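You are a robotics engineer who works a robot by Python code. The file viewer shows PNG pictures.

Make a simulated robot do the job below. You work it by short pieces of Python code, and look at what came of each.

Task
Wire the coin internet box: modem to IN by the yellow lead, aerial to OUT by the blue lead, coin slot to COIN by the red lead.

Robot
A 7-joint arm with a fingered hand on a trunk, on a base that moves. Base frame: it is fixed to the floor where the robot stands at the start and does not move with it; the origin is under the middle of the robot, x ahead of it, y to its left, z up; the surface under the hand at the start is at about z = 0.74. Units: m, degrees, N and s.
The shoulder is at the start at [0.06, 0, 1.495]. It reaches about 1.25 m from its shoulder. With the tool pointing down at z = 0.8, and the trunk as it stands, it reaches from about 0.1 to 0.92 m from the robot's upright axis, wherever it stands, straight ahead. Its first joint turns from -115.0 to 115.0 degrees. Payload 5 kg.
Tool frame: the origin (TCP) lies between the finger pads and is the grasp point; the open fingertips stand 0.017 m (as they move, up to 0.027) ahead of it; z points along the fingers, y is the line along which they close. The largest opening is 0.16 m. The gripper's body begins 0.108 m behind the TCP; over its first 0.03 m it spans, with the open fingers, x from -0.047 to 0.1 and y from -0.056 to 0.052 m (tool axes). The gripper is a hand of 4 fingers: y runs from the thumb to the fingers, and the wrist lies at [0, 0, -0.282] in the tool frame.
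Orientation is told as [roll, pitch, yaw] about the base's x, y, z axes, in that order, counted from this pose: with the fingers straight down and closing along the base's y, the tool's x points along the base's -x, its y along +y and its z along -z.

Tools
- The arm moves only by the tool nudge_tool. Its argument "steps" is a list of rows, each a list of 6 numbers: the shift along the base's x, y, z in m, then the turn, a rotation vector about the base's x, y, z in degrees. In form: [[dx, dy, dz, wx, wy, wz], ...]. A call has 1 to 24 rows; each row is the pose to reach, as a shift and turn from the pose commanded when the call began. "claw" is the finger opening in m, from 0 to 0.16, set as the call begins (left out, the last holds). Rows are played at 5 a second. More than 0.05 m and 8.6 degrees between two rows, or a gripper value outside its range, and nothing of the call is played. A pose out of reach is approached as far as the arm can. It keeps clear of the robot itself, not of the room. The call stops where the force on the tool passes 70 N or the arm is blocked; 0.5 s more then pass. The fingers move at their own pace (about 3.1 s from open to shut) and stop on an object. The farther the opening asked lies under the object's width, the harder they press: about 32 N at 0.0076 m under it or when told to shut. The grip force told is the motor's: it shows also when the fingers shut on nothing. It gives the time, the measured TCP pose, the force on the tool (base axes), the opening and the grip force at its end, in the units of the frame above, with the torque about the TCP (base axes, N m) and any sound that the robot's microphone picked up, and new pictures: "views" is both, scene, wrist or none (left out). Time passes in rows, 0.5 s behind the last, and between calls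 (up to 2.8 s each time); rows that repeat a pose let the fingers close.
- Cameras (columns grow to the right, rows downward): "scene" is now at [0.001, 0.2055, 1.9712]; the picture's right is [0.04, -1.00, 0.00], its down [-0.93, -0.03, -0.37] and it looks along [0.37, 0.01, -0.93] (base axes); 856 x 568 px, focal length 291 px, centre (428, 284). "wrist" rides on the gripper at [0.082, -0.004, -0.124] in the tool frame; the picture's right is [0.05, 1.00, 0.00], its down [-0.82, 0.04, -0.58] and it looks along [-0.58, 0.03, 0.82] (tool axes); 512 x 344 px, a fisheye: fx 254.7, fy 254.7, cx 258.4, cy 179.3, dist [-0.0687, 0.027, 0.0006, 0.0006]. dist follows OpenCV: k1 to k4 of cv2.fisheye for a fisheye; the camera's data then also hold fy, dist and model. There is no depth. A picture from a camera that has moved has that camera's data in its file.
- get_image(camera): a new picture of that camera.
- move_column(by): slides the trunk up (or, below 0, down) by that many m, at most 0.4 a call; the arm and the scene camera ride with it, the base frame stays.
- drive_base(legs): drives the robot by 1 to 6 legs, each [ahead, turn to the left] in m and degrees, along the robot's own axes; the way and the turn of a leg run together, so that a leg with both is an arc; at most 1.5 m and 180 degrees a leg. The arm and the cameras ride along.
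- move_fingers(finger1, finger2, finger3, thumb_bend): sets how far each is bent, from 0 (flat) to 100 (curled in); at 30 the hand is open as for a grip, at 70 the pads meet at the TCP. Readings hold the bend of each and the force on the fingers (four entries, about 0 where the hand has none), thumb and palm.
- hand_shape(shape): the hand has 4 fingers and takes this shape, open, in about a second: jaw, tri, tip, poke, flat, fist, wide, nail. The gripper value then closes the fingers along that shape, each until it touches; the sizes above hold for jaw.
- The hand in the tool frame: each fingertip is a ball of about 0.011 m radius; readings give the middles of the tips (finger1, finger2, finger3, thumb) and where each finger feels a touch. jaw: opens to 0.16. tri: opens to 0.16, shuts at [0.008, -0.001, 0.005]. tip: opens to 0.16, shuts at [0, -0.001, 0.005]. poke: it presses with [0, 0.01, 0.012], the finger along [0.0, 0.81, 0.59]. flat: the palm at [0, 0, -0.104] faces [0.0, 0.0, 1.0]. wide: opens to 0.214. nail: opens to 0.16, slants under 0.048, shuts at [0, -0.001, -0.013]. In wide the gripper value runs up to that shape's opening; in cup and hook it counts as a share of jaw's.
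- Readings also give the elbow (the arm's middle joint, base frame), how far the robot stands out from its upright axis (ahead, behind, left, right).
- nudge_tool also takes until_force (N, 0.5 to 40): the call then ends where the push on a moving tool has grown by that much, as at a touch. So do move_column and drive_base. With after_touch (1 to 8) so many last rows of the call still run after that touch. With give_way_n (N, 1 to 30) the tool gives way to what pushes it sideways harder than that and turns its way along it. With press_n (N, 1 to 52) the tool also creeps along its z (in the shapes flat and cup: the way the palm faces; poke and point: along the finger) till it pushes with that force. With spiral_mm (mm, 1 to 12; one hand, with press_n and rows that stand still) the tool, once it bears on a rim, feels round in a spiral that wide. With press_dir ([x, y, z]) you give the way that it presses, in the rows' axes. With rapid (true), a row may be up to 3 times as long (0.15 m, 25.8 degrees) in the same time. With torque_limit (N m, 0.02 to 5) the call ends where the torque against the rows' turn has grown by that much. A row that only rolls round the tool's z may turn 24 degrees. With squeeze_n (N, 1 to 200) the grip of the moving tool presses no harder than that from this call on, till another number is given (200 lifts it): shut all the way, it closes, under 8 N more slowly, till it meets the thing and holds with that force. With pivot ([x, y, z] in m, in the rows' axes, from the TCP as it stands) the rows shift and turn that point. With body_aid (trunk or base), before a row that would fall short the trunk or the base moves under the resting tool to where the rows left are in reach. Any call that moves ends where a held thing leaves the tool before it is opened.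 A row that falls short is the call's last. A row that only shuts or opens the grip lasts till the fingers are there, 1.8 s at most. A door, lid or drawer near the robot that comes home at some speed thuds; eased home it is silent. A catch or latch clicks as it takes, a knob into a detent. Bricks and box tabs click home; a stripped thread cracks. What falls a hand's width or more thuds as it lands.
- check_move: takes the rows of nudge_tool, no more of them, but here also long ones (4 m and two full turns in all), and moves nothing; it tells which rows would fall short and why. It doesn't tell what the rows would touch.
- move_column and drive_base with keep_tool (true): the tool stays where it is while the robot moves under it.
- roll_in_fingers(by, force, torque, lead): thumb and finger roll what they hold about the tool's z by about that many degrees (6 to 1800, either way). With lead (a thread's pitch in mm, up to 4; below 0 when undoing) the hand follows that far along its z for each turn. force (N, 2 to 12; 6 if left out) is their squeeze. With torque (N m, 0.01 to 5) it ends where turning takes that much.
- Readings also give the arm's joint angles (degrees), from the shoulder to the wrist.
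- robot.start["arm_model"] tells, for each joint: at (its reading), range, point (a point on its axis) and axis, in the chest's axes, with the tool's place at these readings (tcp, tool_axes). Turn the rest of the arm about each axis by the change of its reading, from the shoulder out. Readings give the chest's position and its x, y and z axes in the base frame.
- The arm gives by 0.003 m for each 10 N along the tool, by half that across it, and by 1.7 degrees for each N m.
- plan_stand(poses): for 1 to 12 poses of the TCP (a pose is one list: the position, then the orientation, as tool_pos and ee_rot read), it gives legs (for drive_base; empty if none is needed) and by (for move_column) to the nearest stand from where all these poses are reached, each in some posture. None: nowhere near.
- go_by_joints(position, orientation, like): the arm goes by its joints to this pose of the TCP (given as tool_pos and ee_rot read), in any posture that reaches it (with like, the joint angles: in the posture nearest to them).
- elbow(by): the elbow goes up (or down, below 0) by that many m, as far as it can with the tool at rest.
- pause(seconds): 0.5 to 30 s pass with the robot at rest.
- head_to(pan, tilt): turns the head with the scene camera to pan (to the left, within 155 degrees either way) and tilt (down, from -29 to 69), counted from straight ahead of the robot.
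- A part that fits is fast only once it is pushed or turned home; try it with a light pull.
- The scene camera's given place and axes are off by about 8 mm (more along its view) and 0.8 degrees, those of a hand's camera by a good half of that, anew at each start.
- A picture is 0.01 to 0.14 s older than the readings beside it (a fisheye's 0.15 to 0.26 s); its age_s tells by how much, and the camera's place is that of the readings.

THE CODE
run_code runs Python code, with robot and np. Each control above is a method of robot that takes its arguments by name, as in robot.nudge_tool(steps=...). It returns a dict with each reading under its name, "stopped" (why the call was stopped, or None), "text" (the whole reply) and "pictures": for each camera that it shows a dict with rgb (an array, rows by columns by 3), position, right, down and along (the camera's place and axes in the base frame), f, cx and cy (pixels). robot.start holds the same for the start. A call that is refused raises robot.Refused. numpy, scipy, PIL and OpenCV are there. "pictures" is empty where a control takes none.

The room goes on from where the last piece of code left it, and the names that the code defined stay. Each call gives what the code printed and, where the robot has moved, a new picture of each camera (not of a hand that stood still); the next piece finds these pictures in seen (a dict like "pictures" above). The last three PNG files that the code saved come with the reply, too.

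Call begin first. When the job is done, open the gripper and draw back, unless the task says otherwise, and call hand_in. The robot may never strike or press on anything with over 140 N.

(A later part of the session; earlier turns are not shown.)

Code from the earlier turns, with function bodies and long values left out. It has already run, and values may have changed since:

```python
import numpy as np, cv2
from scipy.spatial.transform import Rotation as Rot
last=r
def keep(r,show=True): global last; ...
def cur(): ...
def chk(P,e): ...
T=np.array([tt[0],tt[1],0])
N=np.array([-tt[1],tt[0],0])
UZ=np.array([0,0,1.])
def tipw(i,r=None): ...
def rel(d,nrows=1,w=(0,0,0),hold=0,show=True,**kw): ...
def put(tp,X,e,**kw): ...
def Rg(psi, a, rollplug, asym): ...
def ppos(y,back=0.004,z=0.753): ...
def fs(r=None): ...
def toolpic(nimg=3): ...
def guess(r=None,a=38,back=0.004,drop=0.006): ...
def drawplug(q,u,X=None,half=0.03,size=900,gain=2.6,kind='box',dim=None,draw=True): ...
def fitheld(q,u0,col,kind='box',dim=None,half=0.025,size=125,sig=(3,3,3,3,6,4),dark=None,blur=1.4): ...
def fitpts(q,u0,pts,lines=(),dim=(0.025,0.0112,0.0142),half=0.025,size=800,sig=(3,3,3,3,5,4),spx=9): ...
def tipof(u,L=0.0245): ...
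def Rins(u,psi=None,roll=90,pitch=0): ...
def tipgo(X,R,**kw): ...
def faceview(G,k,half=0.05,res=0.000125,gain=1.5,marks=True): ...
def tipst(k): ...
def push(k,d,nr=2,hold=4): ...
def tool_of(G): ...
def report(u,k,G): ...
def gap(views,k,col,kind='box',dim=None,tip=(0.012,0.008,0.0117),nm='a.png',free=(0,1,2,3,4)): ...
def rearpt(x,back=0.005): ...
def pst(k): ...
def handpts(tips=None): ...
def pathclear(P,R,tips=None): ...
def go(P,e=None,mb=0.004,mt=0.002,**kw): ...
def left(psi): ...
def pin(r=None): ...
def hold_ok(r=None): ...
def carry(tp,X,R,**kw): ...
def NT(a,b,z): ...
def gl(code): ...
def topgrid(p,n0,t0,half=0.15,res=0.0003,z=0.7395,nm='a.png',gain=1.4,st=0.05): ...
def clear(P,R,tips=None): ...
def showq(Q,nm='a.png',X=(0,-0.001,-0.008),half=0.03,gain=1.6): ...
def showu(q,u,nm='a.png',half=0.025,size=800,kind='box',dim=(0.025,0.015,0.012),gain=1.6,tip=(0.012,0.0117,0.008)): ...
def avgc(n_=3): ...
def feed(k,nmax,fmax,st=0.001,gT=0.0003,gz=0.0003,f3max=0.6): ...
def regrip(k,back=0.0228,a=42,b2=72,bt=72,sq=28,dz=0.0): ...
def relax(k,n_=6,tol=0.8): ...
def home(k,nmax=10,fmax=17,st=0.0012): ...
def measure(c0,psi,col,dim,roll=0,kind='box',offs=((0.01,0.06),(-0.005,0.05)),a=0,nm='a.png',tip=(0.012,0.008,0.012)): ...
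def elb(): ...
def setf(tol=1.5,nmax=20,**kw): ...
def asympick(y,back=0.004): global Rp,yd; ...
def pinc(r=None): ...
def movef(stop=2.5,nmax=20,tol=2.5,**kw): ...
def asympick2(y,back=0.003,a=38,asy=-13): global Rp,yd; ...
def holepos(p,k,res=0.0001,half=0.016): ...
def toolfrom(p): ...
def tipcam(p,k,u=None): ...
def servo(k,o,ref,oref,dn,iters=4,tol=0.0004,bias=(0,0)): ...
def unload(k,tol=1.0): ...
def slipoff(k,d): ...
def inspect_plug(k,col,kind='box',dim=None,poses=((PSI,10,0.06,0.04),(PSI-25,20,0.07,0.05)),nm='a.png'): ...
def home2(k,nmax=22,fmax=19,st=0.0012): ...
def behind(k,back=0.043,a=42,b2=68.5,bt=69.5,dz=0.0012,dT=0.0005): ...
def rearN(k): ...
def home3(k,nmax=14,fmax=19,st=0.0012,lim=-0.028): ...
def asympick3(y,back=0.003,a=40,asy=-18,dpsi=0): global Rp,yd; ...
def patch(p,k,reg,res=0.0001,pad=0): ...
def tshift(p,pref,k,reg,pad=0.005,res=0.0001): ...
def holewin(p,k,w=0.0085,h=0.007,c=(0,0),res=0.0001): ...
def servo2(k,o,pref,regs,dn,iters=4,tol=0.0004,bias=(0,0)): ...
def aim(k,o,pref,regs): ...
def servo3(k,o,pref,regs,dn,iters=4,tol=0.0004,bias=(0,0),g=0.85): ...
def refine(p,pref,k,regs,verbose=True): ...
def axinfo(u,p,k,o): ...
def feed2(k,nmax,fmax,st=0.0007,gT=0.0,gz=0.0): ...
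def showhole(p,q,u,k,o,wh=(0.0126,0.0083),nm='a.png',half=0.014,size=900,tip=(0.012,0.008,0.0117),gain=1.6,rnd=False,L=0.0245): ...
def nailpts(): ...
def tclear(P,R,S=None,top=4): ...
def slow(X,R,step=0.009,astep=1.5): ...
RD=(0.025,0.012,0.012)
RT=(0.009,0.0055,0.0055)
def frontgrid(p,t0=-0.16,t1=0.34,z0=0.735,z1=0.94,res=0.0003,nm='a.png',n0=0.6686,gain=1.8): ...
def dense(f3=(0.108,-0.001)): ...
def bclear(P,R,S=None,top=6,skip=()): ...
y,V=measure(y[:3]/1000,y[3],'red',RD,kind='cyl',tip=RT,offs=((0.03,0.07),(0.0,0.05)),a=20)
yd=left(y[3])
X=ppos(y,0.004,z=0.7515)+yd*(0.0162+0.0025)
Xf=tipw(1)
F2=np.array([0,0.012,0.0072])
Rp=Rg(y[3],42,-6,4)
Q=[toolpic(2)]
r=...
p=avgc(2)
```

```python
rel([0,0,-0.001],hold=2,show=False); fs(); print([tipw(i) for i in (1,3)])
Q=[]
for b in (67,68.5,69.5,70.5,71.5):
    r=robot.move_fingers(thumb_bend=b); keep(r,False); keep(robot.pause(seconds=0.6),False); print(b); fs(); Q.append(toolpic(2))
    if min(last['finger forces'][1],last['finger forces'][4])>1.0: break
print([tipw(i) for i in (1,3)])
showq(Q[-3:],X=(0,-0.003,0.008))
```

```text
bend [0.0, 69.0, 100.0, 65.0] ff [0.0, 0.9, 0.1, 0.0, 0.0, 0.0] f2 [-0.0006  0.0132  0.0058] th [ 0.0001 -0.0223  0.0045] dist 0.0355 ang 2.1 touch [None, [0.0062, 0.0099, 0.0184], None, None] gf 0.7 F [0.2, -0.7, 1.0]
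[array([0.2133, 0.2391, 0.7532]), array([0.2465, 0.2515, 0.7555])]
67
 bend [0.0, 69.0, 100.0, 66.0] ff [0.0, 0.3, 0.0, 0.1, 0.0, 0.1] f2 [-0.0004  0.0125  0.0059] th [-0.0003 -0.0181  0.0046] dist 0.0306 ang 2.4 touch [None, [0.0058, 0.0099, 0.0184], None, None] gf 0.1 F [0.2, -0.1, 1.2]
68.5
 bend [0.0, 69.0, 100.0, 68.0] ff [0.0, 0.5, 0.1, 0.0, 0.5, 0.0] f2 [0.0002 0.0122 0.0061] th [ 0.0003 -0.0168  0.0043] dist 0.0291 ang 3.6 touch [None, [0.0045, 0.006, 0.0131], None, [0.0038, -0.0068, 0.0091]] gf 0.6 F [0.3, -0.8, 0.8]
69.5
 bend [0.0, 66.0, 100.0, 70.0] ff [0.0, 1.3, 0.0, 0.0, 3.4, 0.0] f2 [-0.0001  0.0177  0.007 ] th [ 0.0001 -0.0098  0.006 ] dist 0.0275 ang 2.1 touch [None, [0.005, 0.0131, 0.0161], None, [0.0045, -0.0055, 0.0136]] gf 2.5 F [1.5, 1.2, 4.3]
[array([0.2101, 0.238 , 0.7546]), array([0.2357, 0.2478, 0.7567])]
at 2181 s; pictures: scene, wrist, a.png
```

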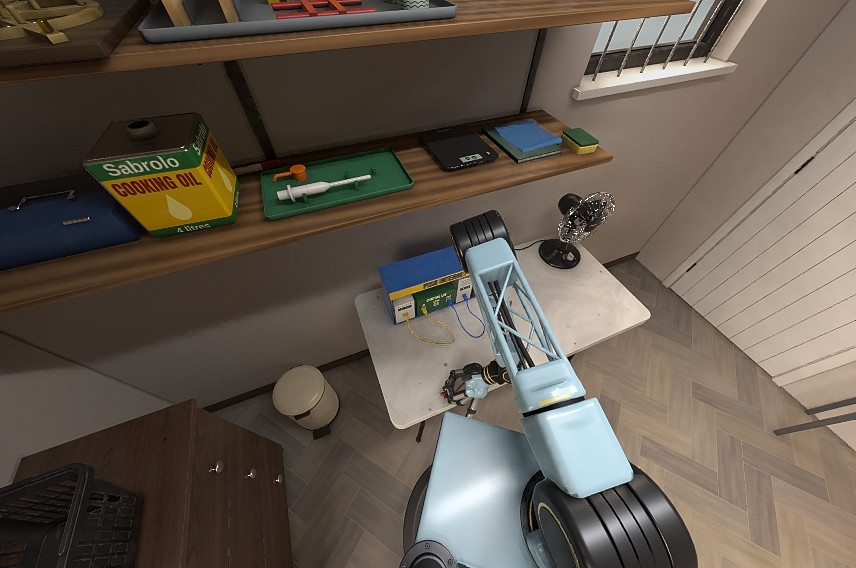

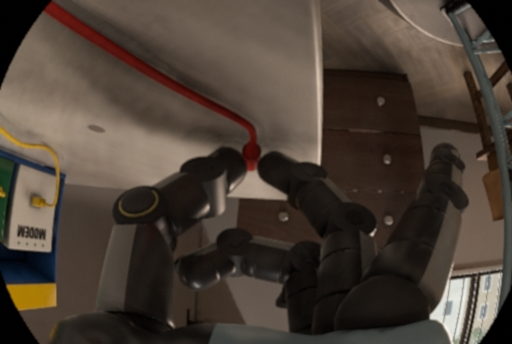

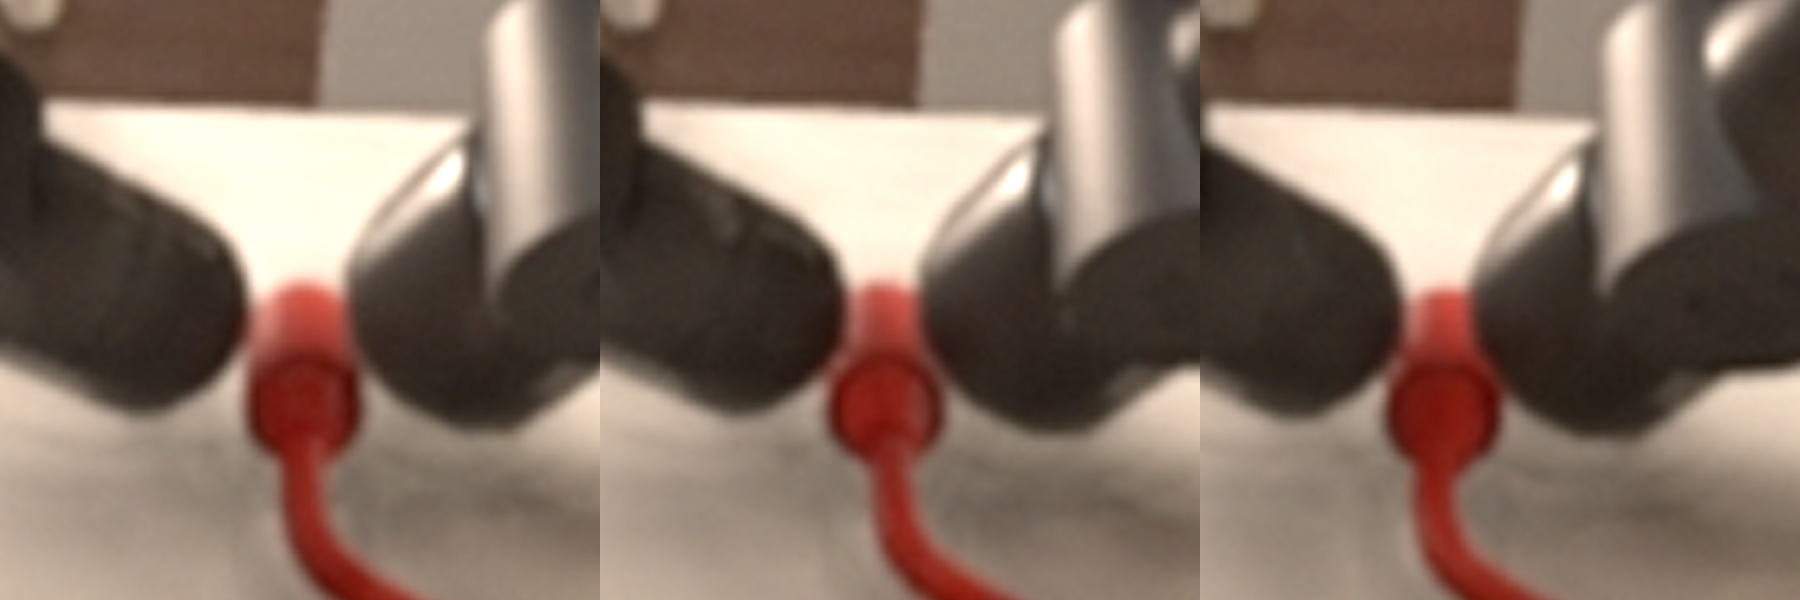

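```python
Q=[toolpic(2)]
for i in range(6):
    r=rel([0,0,0.001],1,hold=2,show=False); fs(); print([tipw(i) for i in (1,3)])
    if i in(1,): Q.append(toolpic(2))
    if last['finger forces'][1]<0.3: break
Q.append(toolpic(2)); showq(Q,X=(0,-0.003,0.008))
```

```text
bend [0.0, 67.0, 100.0, 69.0] ff [0.0, 0.1, 0.1, 0.0, 5.0, 0.0] f2 [0.0001 0.0163 0.008 ] th [-0.0003 -0.0127  0.0023] dist 0.0296 ang 11.1 touch [None, None, None, [0.0057, -0.0056, 0.0105]] gf 2.3 F [2.4, -0.3, 4.9]
[array([0.2123, 0.2382, 0.7538]), array([0.2401, 0.246 , 0.7599])]
at 2182 s; pictures: scene, wrist, a.png
```

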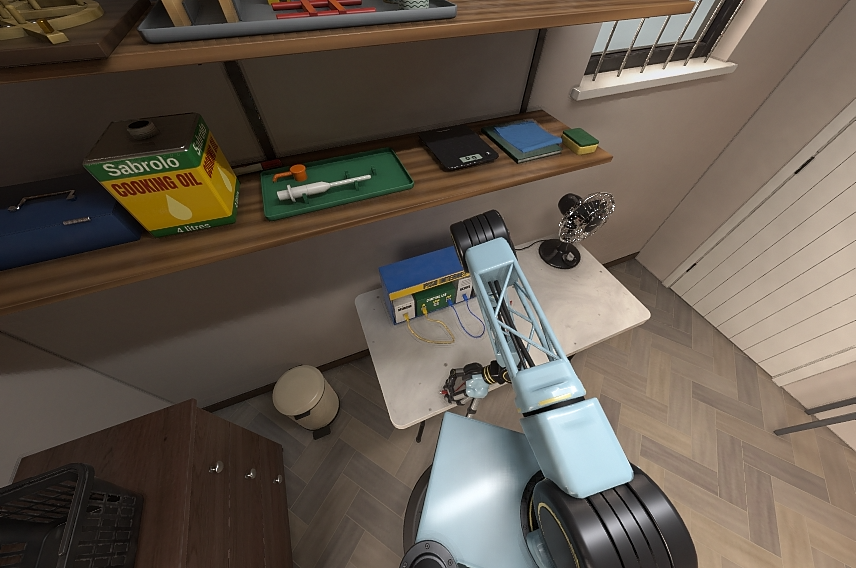

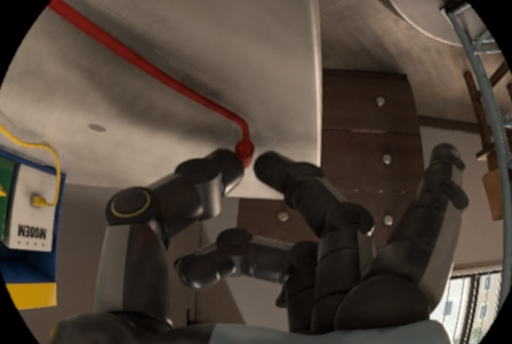

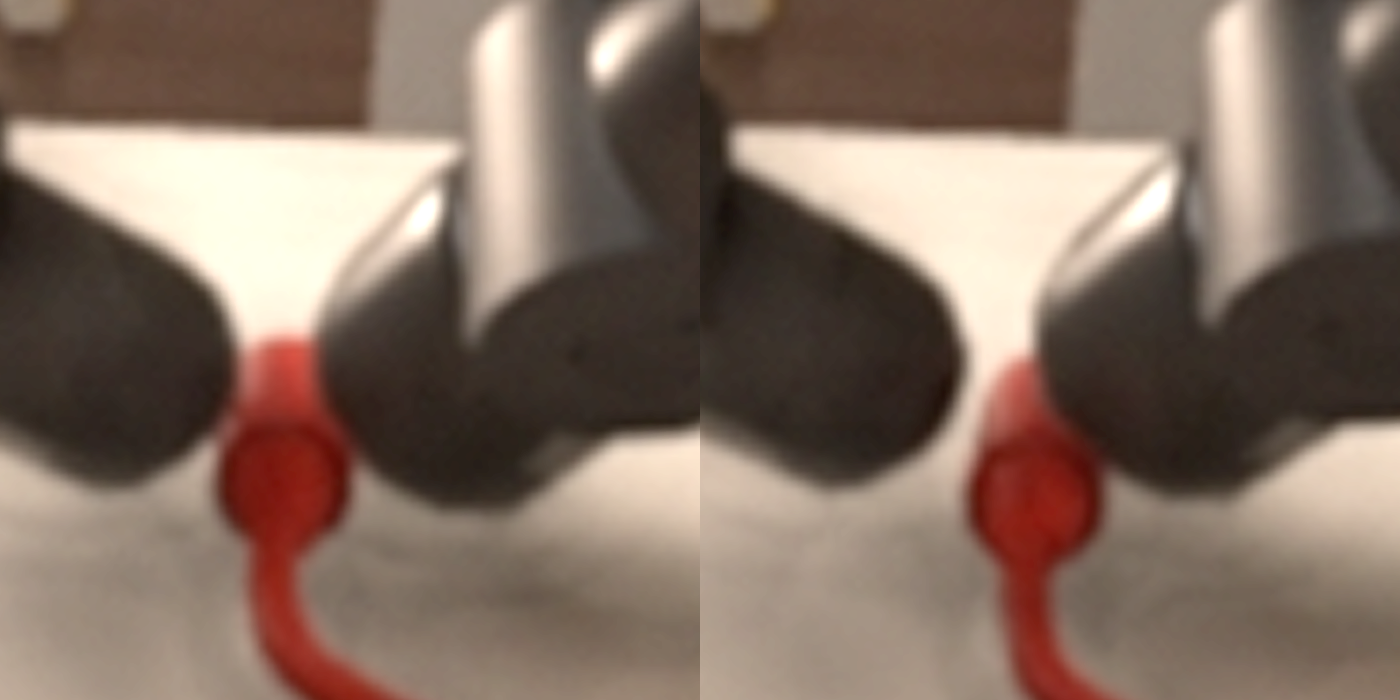

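```python
r=robot.move_fingers(thumb_bend=58); keep(r,False); fs()
rel([0,0,0.035],4,show=False)
setf(finger1=0,finger3=100,finger2=76,thumb_bend=56,tol=1.1); keep(robot.pause(seconds=0.6),False); fs()
V=[avgc(2)]
y,V=measure(y[:3]/1000+left(y[3])*0.003,y[3],'red',RD,kind='cyl',tip=RT,offs=((0.03,0.07),(0.0,0.05)),a=20); elb()
print('N,T',y[:3]@N,y[:3]@T)
for ro in (0,-5,-10,-15,-20,-25):
    R=Rg(110,42,ro,-14); print(ro,'thumb nail depth',-(R@[0.0072,-0.0042,0.0152])[2],'pinch line',(R@np.array([0,-0.0014+0.030,-0.0033-0.0043])).round(4))
```

```text
bend [0.0, 69.0, 100.0, 57.0] ff [0.0, 0.0, 0.0, 0.1, 0.0, 0.1] f2 [-0.0006  0.013   0.0074] th [ 0.     -0.0382  0.0037] dist 0.0513 ang 4.1 touch None gf 0.0 F [-0.3, 1.1, -1.0]
setf 1 calls
 bend [0.0, 76.0, 100.0, 56.0] ff [0.0, 0.0, 0.0, 0.0, 0.0, 0.0] f2 [ 0.0006 -0.0008 -0.0019] th [-0.0002 -0.04    0.0041] dist 0.0397 ang -8.7 touch None gf 0.0 F [0.3, -0.4, -0.1]
 bend [0.0, 76.0, 100.0, 56.0] ff [0.1, 0.0, 0.0, 0.1, 0.0, 0.0] f2 [-0.0004 -0.0017 -0.0032] th [-0.0002 -0.04    0.0041] dist 0.039 ang -10.8 touch None gf 0.0 F [0.7, -0.6, 0.7]
fit c [229.8146 248.0661 746.5   ] ypr [108.9075   0.       0.    ] dim [25. 12. 12.] rms 0.20837727930310346
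elbow N,T,z 0.412 -0.102 1.49 joints [-45.7, 69.5, -18.4, 131.8, -56.4, -44.4, -110.0]
N,T 333.48310771512683 -56.040620881312414
0 thumb nail depth 0.015022919517374082 pinch line [-0.0277 -0.0104  0.0003]
-5 thumb nail depth 0.01429008181132328 pinch line [-0.0276 -0.0104 -0.0022]
-10 thumb nail depth 0.013448487954101002 pinch line [-0.0273 -0.0103 -0.0048]
-15 thumb nail depth 0.012504542983128964 pinch line [-0.0268 -0.0101 -0.0073]
-20 thumb nail depth 0.011465430889605827 pinch line [-0.0261 -0.0098 -0.0098]
-25 thumb nail depth 0.010339059943996335 pinch line [-0.0252 -0.0095 -0.0122]
at 2189 s; pictures: scene, wrist, a.png
```

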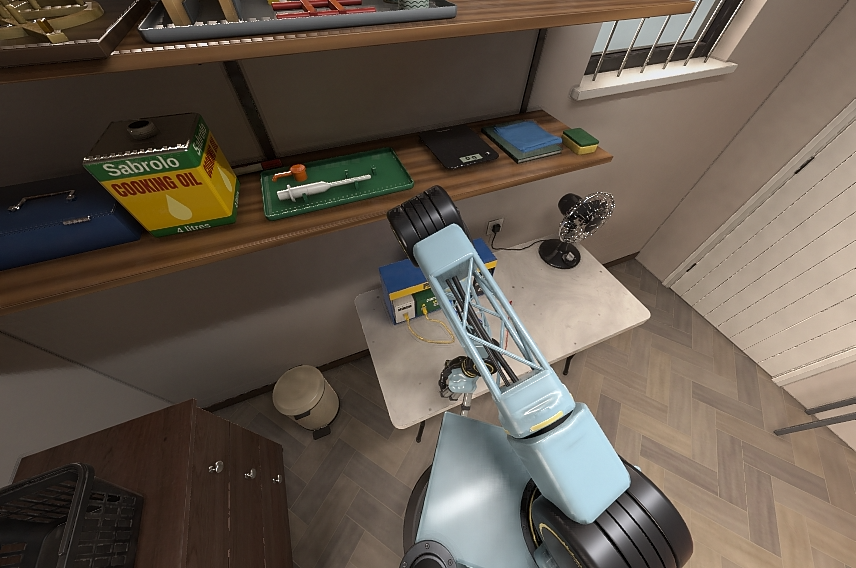

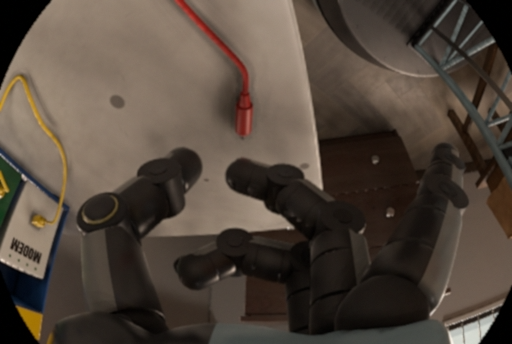

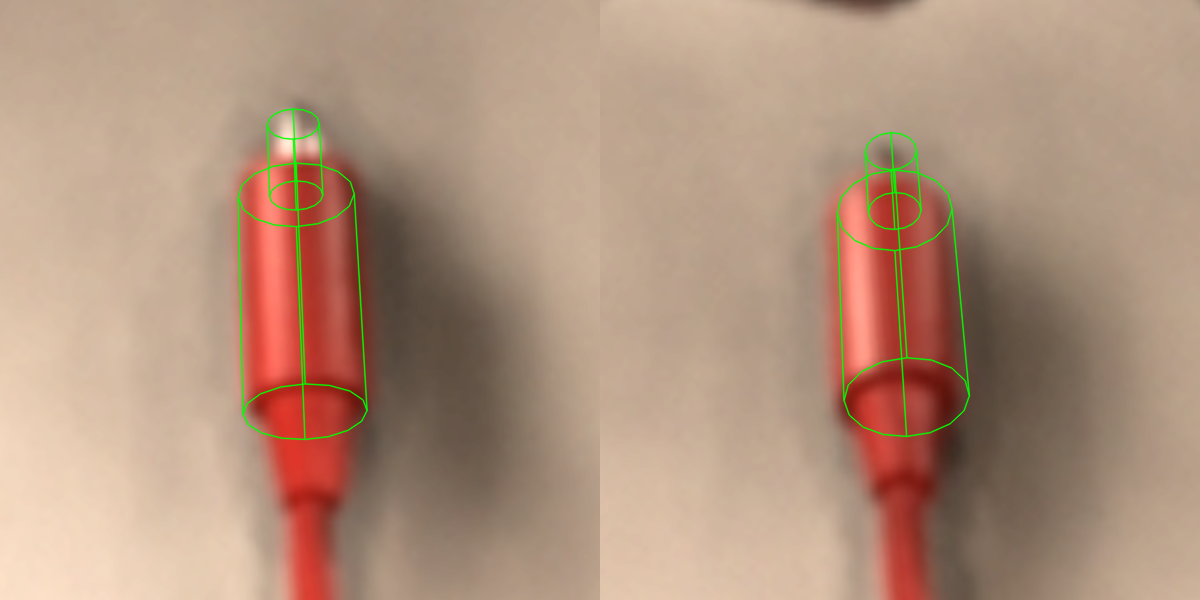

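```python
F2=np.array([0,-0.0014,-0.0033]); Rp=Rg(y[3],42,-6,-14); yd=left(y[3])
X=ppos(y,0.004,z=0.7515)+yd*(0.0155+0.002)
put(F2,X+UZ*0.03,Rp,show=False,mt=-0.03); put(F2,X+UZ*0.012,Rp,show=False,step=0.01,mt=-0.04); elb()
r=put(F2,X+UZ*0.004,Rp,step=0.004,until_force=2.5,show=False,mt=-0.05); print(r['stopped']); fs()
for i in range(12):
    if max(last['finger forces'])>0.4: break
    rel([0,0,-0.0007],hold=1,show=False)
fs(); print([tipw(i) for i in (0,1,3)],y[:3])
Q=[toolpic(2)]
for b in (59,60.5,61.5,62.5,63.5):
    r=robot.move_fingers(thumb_bend=b); keep(r,False); keep(robot.pause(seconds=0.6),False); print(b); fs(); Q.append(toolpic(2))
    if last['finger forces'][4]>0.4: break
print([tipw(i) for i in (1,3)])
showq([Q[0]]+Q[-2:],X=(0,-0.016,0.003))
```

```text
elbow N,T,z 0.432 0.017 1.332 joints [-31.6, 87.8, -14.9, 130.4, -47.5, -82.3, -134.5]
None
 bend [0.0, 76.0, 100.0, 56.0] ff [0.1, 0.1, 0.0, 0.1, 0.0, 0.0] f2 [-0.0004 -0.0017 -0.0032] th [-0.0002 -0.04    0.0041] dist 0.039 ang -10.8 touch None gf 0.1 F [0.0, 0.9, -0.3]
 bend [0.0, 76.0, 100.0, 56.0] ff [0.0, 2.5, 0.0, 0.0, 0.0, 0.0] f2 [ 0.0003 -0.0028 -0.0028] th [-0.0002 -0.04    0.0041] dist 0.0378 ang -10.5 touch [None, [0.0058, 0.0021, 0.0064], None, None] gf 0.9 F [0.5, 0.3, 2.3]
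[array([0.1024, 0.1912, 0.7044]), array([0.2166, 0.2404, 0.7506]), array([0.2524, 0.2513, 0.7565])] [229.8146 248.0661 746.5   ]
59
 bend [0.0, 76.0, 100.0, 59.0] ff [0.0, 1.3, 0.0, 0.0, 0.0, 0.0] f2 [ 0.     -0.003  -0.0027] th [ 0.0008 -0.0344  0.0032] dist 0.032 ang -10.6 touch [None, [0.0065, 0.0008, 0.0059], None, None] gf 1.1 F [0.3, 0.2, 1.8]
60.5
 bend [0.0, 77.0, 100.0, 43.0] ff [0.1, 2.5, 0.0, 0.1, 1.5, 0.1] f2 [-0.0003 -0.0052 -0.0035] th [-0.0002 -0.0332  0.001 ] dist 0.0284 ang -9.1 touch [None, [0.0033, -0.0096, 0.0027], None, [0.0036, -0.0218, 0.0029]] gf 2.3 F [-0.8, -0.1, 1.8]
[array([0.2182, 0.2405, 0.752 ]), array([0.2452, 0.2479, 0.7566])]
at 2202 s; pictures: scene, wrist, a.png
```

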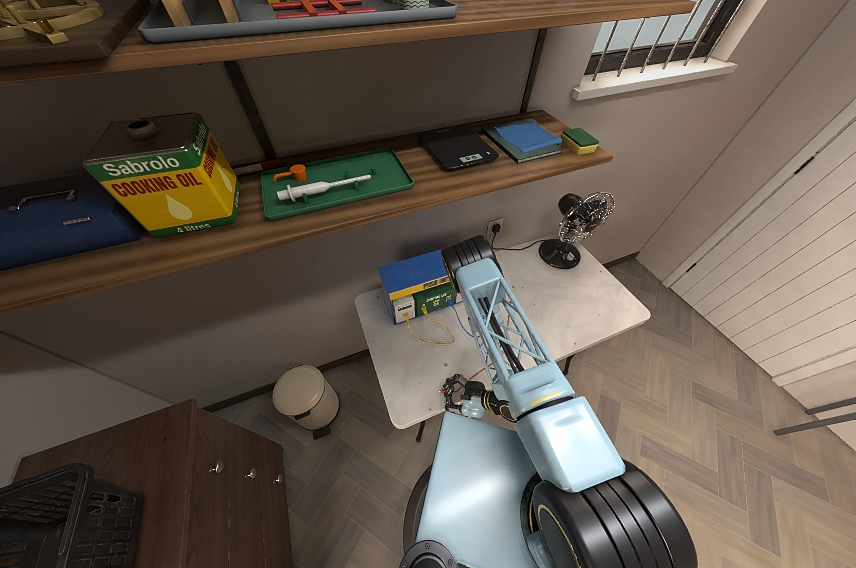

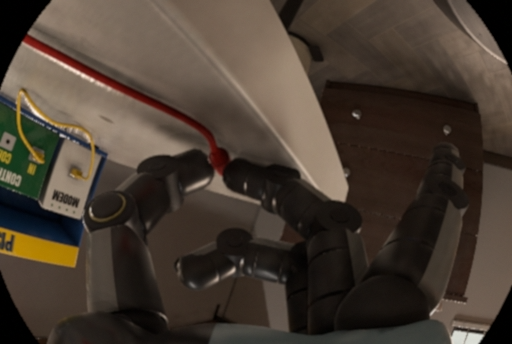

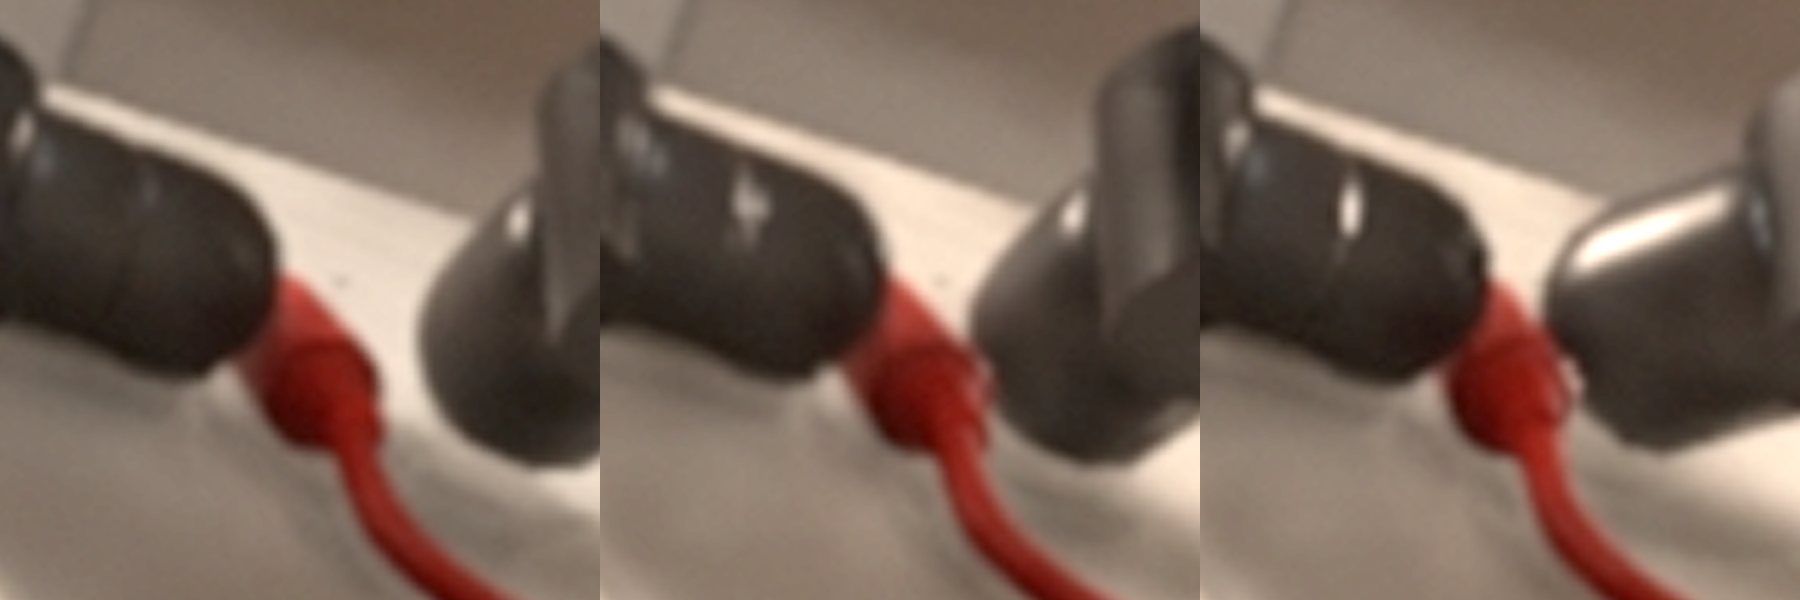

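```python
Q=[]
for i in range(3):
    keep(robot.pause(seconds=0.8),False); fs()
Q.append(toolpic(2))
for i in range(6):
    r=rel([0,0,0.001],1,hold=2,show=False); fs(); print([tipw(i) for i in (1,3)])
    if i in(2,): Q.append(toolpic(2))
    if last['finger forces'][1]<0.3: break
Q.append(toolpic(2)); showq(Q,X=(0,-0.016,0.003))
chk(NT(0.287,-0.07,0.757)-Rg(128,42,-20,-14)@np.array([0,-0.017,0]),Rg(128,42,-20,-14))
```

```text
bend [0.0, 76.0, 100.0, 56.0] ff [0.0, 2.8, 0.0, 0.0, 0.0, 0.1] f2 [ 0.     -0.0016 -0.0035] th [ 0.0001 -0.032  -0.0005] dist 0.0305 ang -5.6 touch [None, [0.0055, 0.003, 0.0056], None, None] gf 1.1 F [0.2, -0.6, 3.0]
 bend [0.0, 76.0, 100.0, 54.0] ff [0.0, 1.4, 0.1, 0.0, 0.1, 0.0] f2 [-0.0003 -0.0009 -0.0036] th [-0.0004 -0.0342 -0.001 ] dist 0.0334 ang -4.5 touch [None, [0.0055, 0.003, 0.0055], None, None] gf 0.7 F [0.7, 1.0, 1.7]
 bend [0.0, 77.0, 100.0, 54.0] ff [0.0, 1.0, 0.0, 0.0, 0.6, 0.0] f2 [ 0.0004 -0.0054 -0.0036] th [-0.0001 -0.0335 -0.0017] dist 0.0282 ang -3.9 touch [None, [0.005, -0.0078, 0.0039], None, [0.0048, -0.0229, 0.002]] gf 0.9 F [0.0, 0.1, 0.8]
 bend [0.0, 76.0, 100.0, 52.0] ff [0.0, 2.6, 0.0, 0.1, 0.1, 0.1] f2 [-0.0002 -0.0005 -0.0042] th [-0.0006 -0.0335 -0.0031] dist 0.033 ang -1.9 touch [None, [0.0054, 0.0037, 0.0046], None, None] gf 1.2 F [-0.2, -1.3, 3.0]
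[array([0.2144, 0.2393, 0.7515]), array([0.2457, 0.2453, 0.7602])]
 bend [0.0, 76.0, 100.0, 52.0] ff [0.0, 0.0, 0.1, 0.0, 0.0, 0.0] f2 [-0.0001 -0.004  -0.0036] th [-0.0006 -0.0335 -0.0031] dist 0.0295 ang -1.0 touch None gf 0.1 F [0.8, 0.2, 0.2]
[array([0.2177, 0.2405, 0.7523]), array([0.2456, 0.2456, 0.7605])]
every row is in reach
fingertips at the last pose, as now bent (base frame): [[0.094, 0.148, 0.677], [0.173, 0.223, 0.753], [0.173, 0.204, 0.812], [0.197, 0.235, 0.768]]
at 2206 s; pictures: scene, wrist, a.png
```

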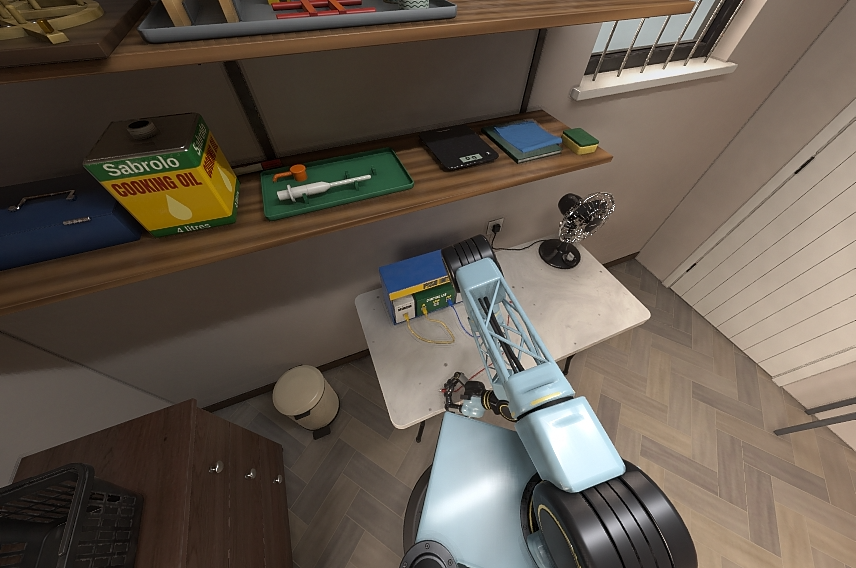

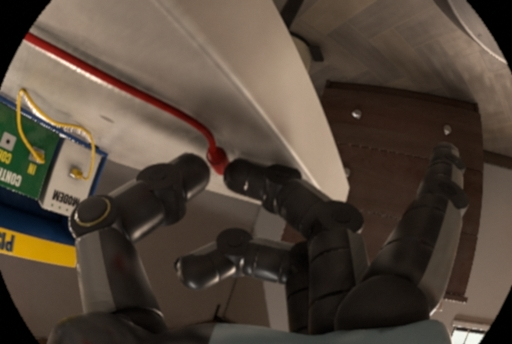

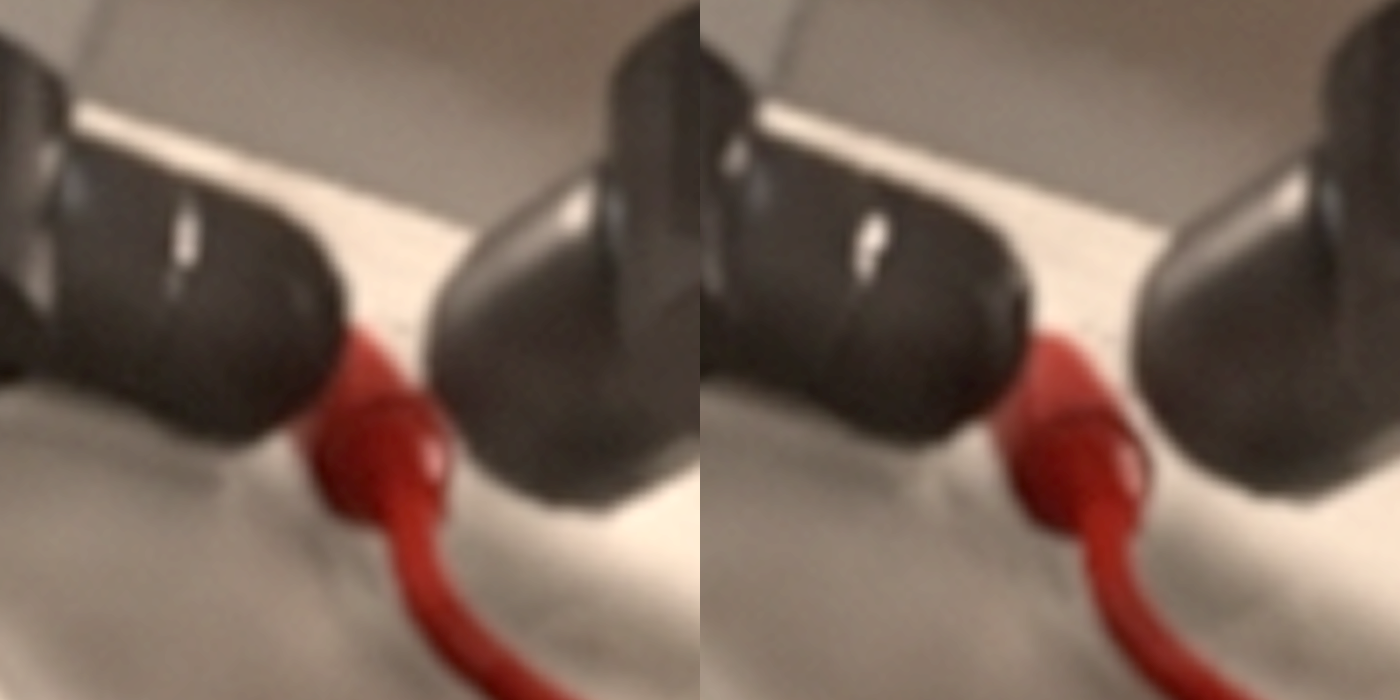

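```python
r=robot.move_fingers(thumb_bend=54,finger2=76); keep(r,False); fs()
rel([0,0,0.002],hold=3,show=False,squeeze_n=13); fs()
r=robot.move_fingers(thumb_bend=57,finger2=76); keep(r,False); keep(robot.pause(seconds=0.6),False); fs(); print([tipw(i) for i in (1,3)])
Rp=Rg(y[3],42,-5,-14); Xf=tipw(1); F2=np.array(last['fingertips'][1])
Xf[2]=0.7535; put(F2,Xf,Rp,show=False,step=0.002,mt=-0.05)
for i in range(8):
    if max(last['finger forces'])>0.25 or tipw(1)[2]<0.7513: break
    rel([0,0,-0.0005],hold=1,show=False)
fs(); print([tipw(i) for i in (1,3)])
Q=[toolpic(2)]
r=robot.move_fingers(thumb_bend=72); keep(r,False); fs()
for i in range(3):
    keep(robot.pause(seconds=0.6),False); fs()
print([tipw(i) for i in (1,3)]); Q.append(toolpic(2)); showq(Q,X=(0,-0.016,0.003))
```

```text
bend [0.0, 76.0, 100.0, 54.0] ff [0.0, 0.0, 0.0, 0.0, 0.0, 0.0] f2 [ 0.0002 -0.0023 -0.0028] th [-0.0004 -0.0442  0.005 ] dist 0.0426 ang -10.5 touch None gf 0.1 F [-1.3, -0.1, 0.5]
 bend [0.0, 76.0, 100.0, 54.0] ff [0.1, 0.0, 0.0, 0.0, 0.0, 0.1] f2 [ 0.0002 -0.0023 -0.0028] th [ 0.     -0.0446  0.0043] dist 0.0429 ang -9.5 touch None gf 0.0 F [0.3, 0.3, -0.4]
 bend [0.0, 76.0, 100.0, 56.0] ff [0.0, 0.0, 0.0, 0.1, 0.0, 0.1] f2 [ 0.0002 -0.0023 -0.0028] th [ 0.0001 -0.0411  0.0038] dist 0.0394 ang -9.7 touch None gf 0.1 F [0.2, -0.1, -0.1]
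[array([0.2151, 0.2402, 0.7533]), array([0.2525, 0.2508, 0.7595])]
 bend [0.0, 76.0, 100.0, 56.0] ff [0.0, 0.0, 0.0, 0.0, 0.0, 0.0] f2 [ 0.0002 -0.0023 -0.0028] th [ 0.0001 -0.0411  0.0038] dist 0.0394 ang -9.7 touch None gf 0.2 F [-0.6, 0.5, 0.3]
[array([0.2161, 0.2404, 0.7508]), array([0.2536, 0.2511, 0.7564])]
 bend [0.0, 75.0, 100.0, 64.0] ff [0.1, 2.9, 0.0, 0.0, 9.7, 0.0] f2 [ 0.      0.0003 -0.0024] th [ 0.0001 -0.028   0.0056] dist 0.0294 ang -15.8 touch [None, [0.0029, -0.0062, 0.0063], None, [0.0067, -0.0253, 0.0168]] gf 6.1 F [2.3, 0.3, 7.2]
 bend [0.0, 76.0, 100.0, 38.0] ff [0.0, 4.2, 0.0, 0.0, 11.8, 0.0] f2 [ 0.0007 -0.0013 -0.0027] th [-0.0001 -0.0287  0.0052] dist 0.0285 ang -16.1 touch [None, [0.0019, -0.0063, 0.0058], None, [0.006, -0.0253, 0.0162]] gf 8.0 F [2.7, -0.3, 8.5]
 bend [0.0, 76.0, 100.0, 38.0] ff [0.0, 4.2, 0.1, 0.0, 11.9, 0.1] f2 [ 0.0003 -0.0019 -0.0032] th [-0.0001 -0.0301  0.006 ] dist 0.0297 ang -18.1 touch [None, [0.0019, -0.0075, 0.0072], None, [0.0059, -0.0246, 0.0161]] gf 7.6 F [2.0, -0.3, 7.4]
 bend [0.0, 76.0, 100.0, 38.0] ff [0.1, 4.2, 0.0, 0.0, 11.9, 0.1] f2 [ 0.0003 -0.0019 -0.0032] th [ 0.0005 -0.0289  0.0061] dist 0.0286 ang -19.0 touch [None, [0.0015, -0.0068, 0.0068], None, [0.0059, -0.0241, 0.0168]] gf 8.0 F [2.1, -0.5, 8.1]
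[array([0.2164, 0.2398, 0.7538]), array([0.2429, 0.2504, 0.7547])]
at 2215 s; pictures: scene, wrist, a.png
```

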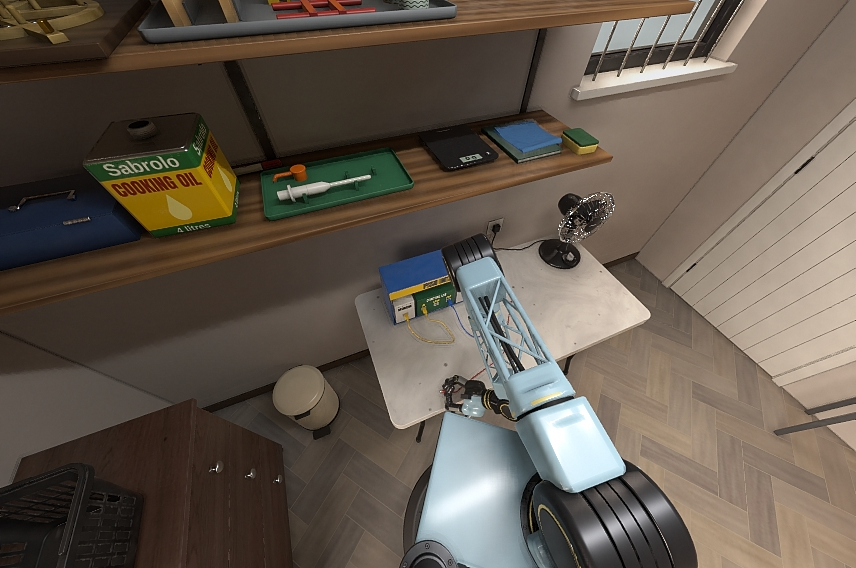

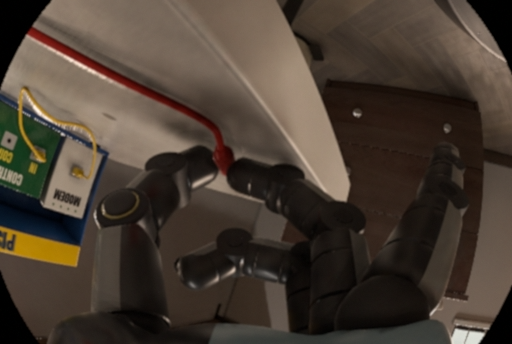

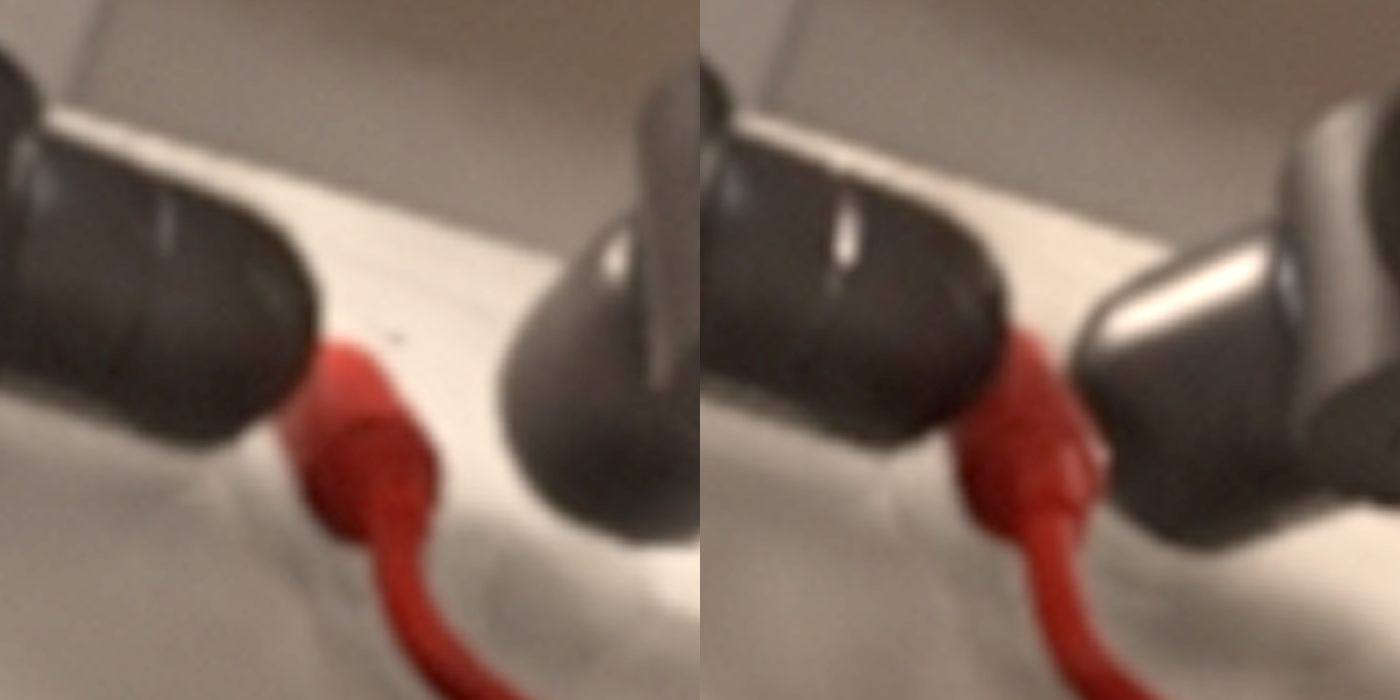

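```python
Q=[]
for i in range(9):
    r=rel([0,0,0.001],1,hold=2,show=False); fs(); print([tipw(i) for i in (1,3)],r['stopped'])
    if i in(2,5): Q.append(toolpic(2))
    if last['finger forces'][1]<0.3: break
Q.append(toolpic(2)); showq(Q,X=(0,-0.016,0.003))
```

```text
bend [0.0, 76.0, 100.0, 38.0] ff [0.0, 4.9, 0.0, 0.1, 9.5, 0.1] f2 [ 0.     -0.0012 -0.0014] th [ 0.0005 -0.0289  0.0061] dist 0.0287 ang -15.2 touch [None, [0.0019, -0.0065, 0.0067], None, [0.0048, -0.0233, 0.0151]] gf 7.0 F [1.7, -0.1, 4.6]
[array([0.2156, 0.2412, 0.7539]), array([0.2427, 0.2504, 0.7559])] None
 bend [0.0, 75.0, 100.0, 37.0] ff [0.0, 5.2, 0.0, 0.0, 7.4, 0.0] f2 [ 0.     -0.0012 -0.0014] th [ 0.0008 -0.0269  0.0066] dist 0.0269 ang -17.3 touch [None, [0.0017, -0.0065, 0.0065], None, [0.0043, -0.0204, 0.0119]] gf 6.4 F [0.6, 0.2, 2.4]
[array([0.2156, 0.2416, 0.7529]), array([0.241 , 0.2507, 0.7536])] None
 bend [0.0, 75.0, 100.0, 37.0] ff [0.0, 5.8, 0.0, 0.1, 6.6, 0.0] f2 [ 0.0001  0.0002 -0.0018] th [ 0.0008 -0.0269  0.0066] dist 0.0284 ang -17.2 touch [None, [0.0025, -0.0062, 0.0062], None, [0.0034, -0.0191, 0.01]] gf 6.4 F [-0.1, 0.1, 1.4]
[array([0.2142, 0.2406, 0.754 ]), array([0.2409, 0.2502, 0.7549])] None
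 bend [0.0, 75.0, 100.0, 37.0] ff [0.0, 5.8, 0.0, 0.1, 5.5, 0.0] f2 [ 0.0001  0.0002 -0.0018] th [ 0.0008 -0.0269  0.0066] dist 0.0284 ang -17.2 touch [None, [0.0019, -0.0056, 0.0062], None, [0.0019, -0.0179, 0.0076]] gf 5.3 F [0.0, 0.3, 0.1]
[array([0.2143, 0.2408, 0.7553]), array([0.241 , 0.2504, 0.7562])] None
 bend [0.0, 75.0, 100.0, 37.0] ff [0.0, 5.8, 0.0, 0.0, 5.5, 0.1] f2 [ 0.0001  0.0002 -0.0018] th [ 0.0008 -0.0269  0.0066] dist 0.0284 ang -17.2 touch [None, [0.0025, -0.0058, 0.007], None, [0.0018, -0.0176, 0.0084]] gf 6.1 F [-0.5, 0.1, 0.1]
[array([0.2132, 0.2414, 0.7561]), array([0.2399, 0.251 , 0.757 ])] None
 bend [0.0, 75.0, 100.0, 37.0] ff [0.0, 5.9, 0.0, 0.0, 5.5, 0.1] f2 [ 0.0001  0.0002 -0.0018] th [ 0.0008 -0.0269  0.0066] dist 0.0284 ang -17.2 touch [None, [0.0019, -0.0064, 0.0078], None, [0.0019, -0.0175, 0.0086]] gf 5.2 F [0.1, -0.3, 0.0]
[array([0.2146, 0.2407, 0.7571]), array([0.2413, 0.2503, 0.758 ])] None
 bend [0.0, 75.0, 100.0, 37.0] ff [0.0, 5.9, 0.0, 0.1, 5.5, 0.1] f2 [ 0.0001  0.0002 -0.0018] th [ 0.0008 -0.0269  0.0066] dist 0.0284 ang -17.2 touch [None, [0.0019, -0.0057, 0.0075], None, [0.0024, -0.0188, 0.0087]] gf 5.8 F [0.0, -0.9, -0.2]
[array([0.213 , 0.2415, 0.7571]), array([0.2397, 0.2511, 0.758 ])] None
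 bend [0.0, 75.0, 100.0, 37.0] ff [0.0, 6.0, 0.0, 0.1, 5.5, 0.1] f2 [ 0.0001  0.0002 -0.0018] th [ 0.0008 -0.0269  0.0066] dist 0.0284 ang -17.2 touch [None, [0.0023, -0.006, 0.0075], None, [0.0017, -0.0176, 0.0073]] gf 5.2 F [-1.1, 0.3, 0.2]
[array([0.2136, 0.2423, 0.7584]), array([0.2403, 0.2519, 0.7593])] None
 bend [0.0, 75.0, 100.0, 37.0] ff [0.0, 5.9, 0.0, 0.0, 5.4, 0.0] f2 [ 0.0001  0.0002 -0.0018] th [ 0.0008 -0.0269  0.0066] dist 0.0284 ang -17.2 touch [None, [0.0026, -0.0063, 0.007], None, [0.002, -0.0175, 0.0085]] gf 5.6 F [1.4, -0.5, 0.5]
[array([0.2134, 0.2407, 0.7589]), array([0.2401, 0.2503, 0.7598])] None
at 2221 s; pictures: scene, wrist, a.png
```

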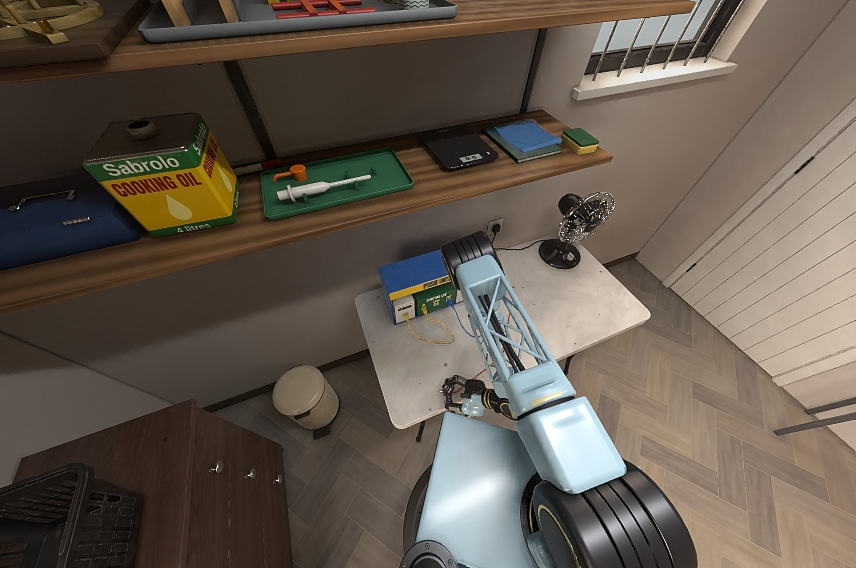

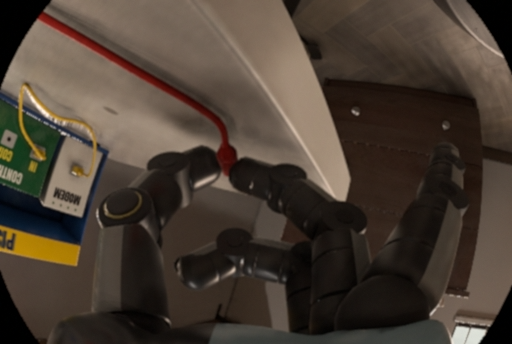

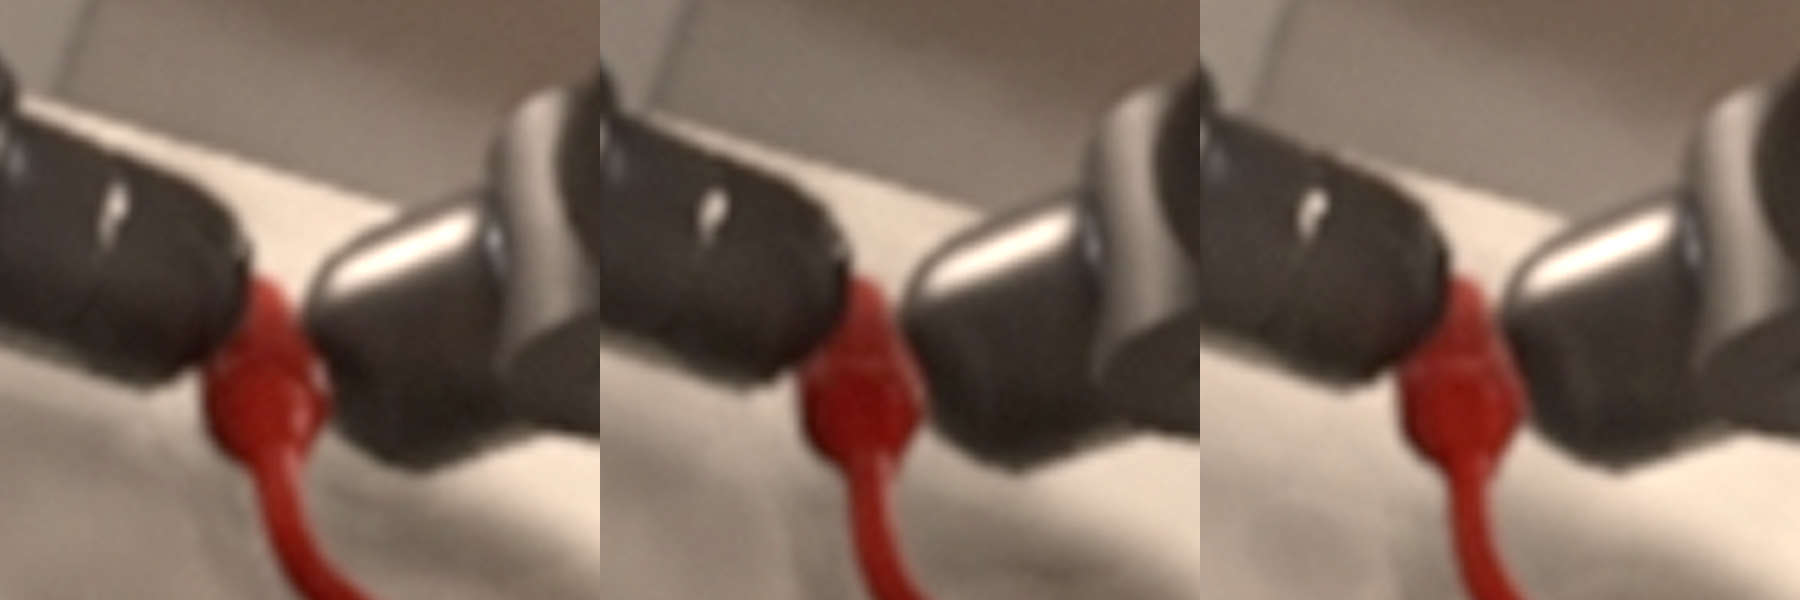

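```python
keep(robot.pause(seconds=3),False); fs()
GP=np.array([0.002,-0.012,0.008])
P,R=cur(); X=P+R@GP
def slowg(X,R,step=0.008,astep=1.5,mb=0.004):
    Pt=np.array(X)-R@GP
    for i in range(8):
        p_,r_=cur(); d=Pt-p_; n_=np.linalg.norm(d); w=Rot.from_matrix(R@r_.T).as_rotvec(); s=min(1,22*step/max(n_,1e-6),22*astep/max(np.degrees(np.linalg.norm(w)),1e-6))
        r=go(p_+d*s,Rot.from_rotvec(w*s).as_matrix()@r_,step=step,astep=astep,show=False,mt=-0.05,mb=mb)
        if r['stopped'] or not hold_ok(): fs(); raise RuntimeError(r['stopped'] or 'grip lost')
        if s>=1: break
    fs(); elb()
slowg(X+UZ*0.02,Rg(y[3],42,15,-14),step=0.003); print([tipw(i) for i in range(4)])
Q=[toolpic(6)]; showq(Q,X=(0.002,-0.012,0.008),gain=2.2)
```

```text
bend [0.0, 75.0, 100.0, 37.0] ff [0.0, 5.9, 0.1, 0.0, 5.5, 0.0] f2 [ 0.0001  0.0002 -0.0018] th [ 0.0008 -0.0269  0.0066] dist 0.0284 ang -17.2 touch [None, [0.0022, -0.0058, 0.0068], None, [0.0014, -0.0185, 0.0085]] gf 5.9 F [0.7, 1.0, -0.1]
 bend [0.0, 75.0, 100.0, 37.0] ff [0.0, 5.9, 0.0, 0.0, 5.5, 0.0] f2 [ 0.0001  0.0002 -0.0018] th [ 0.0008 -0.0269  0.0066] dist 0.0284 ang -17.2 touch [None, [0.0024, -0.0058, 0.0069], None, [0.0012, -0.0168, 0.0079]] gf 5.9 F [0.4, -0.8, 0.0]
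elbow N,T,z 0.428 0.009 1.406 joints [-32.7, 78.8, -17.7, 128.0, -65.5, -65.9, -106.9]
[array([0.0982, 0.1877, 0.7856]), array([0.2166, 0.2412, 0.7847]), array([0.2467, 0.2364, 0.8411]), array([0.2419, 0.2506, 0.7758])]
at 2228 s; pictures: scene, wrist, a.png
```

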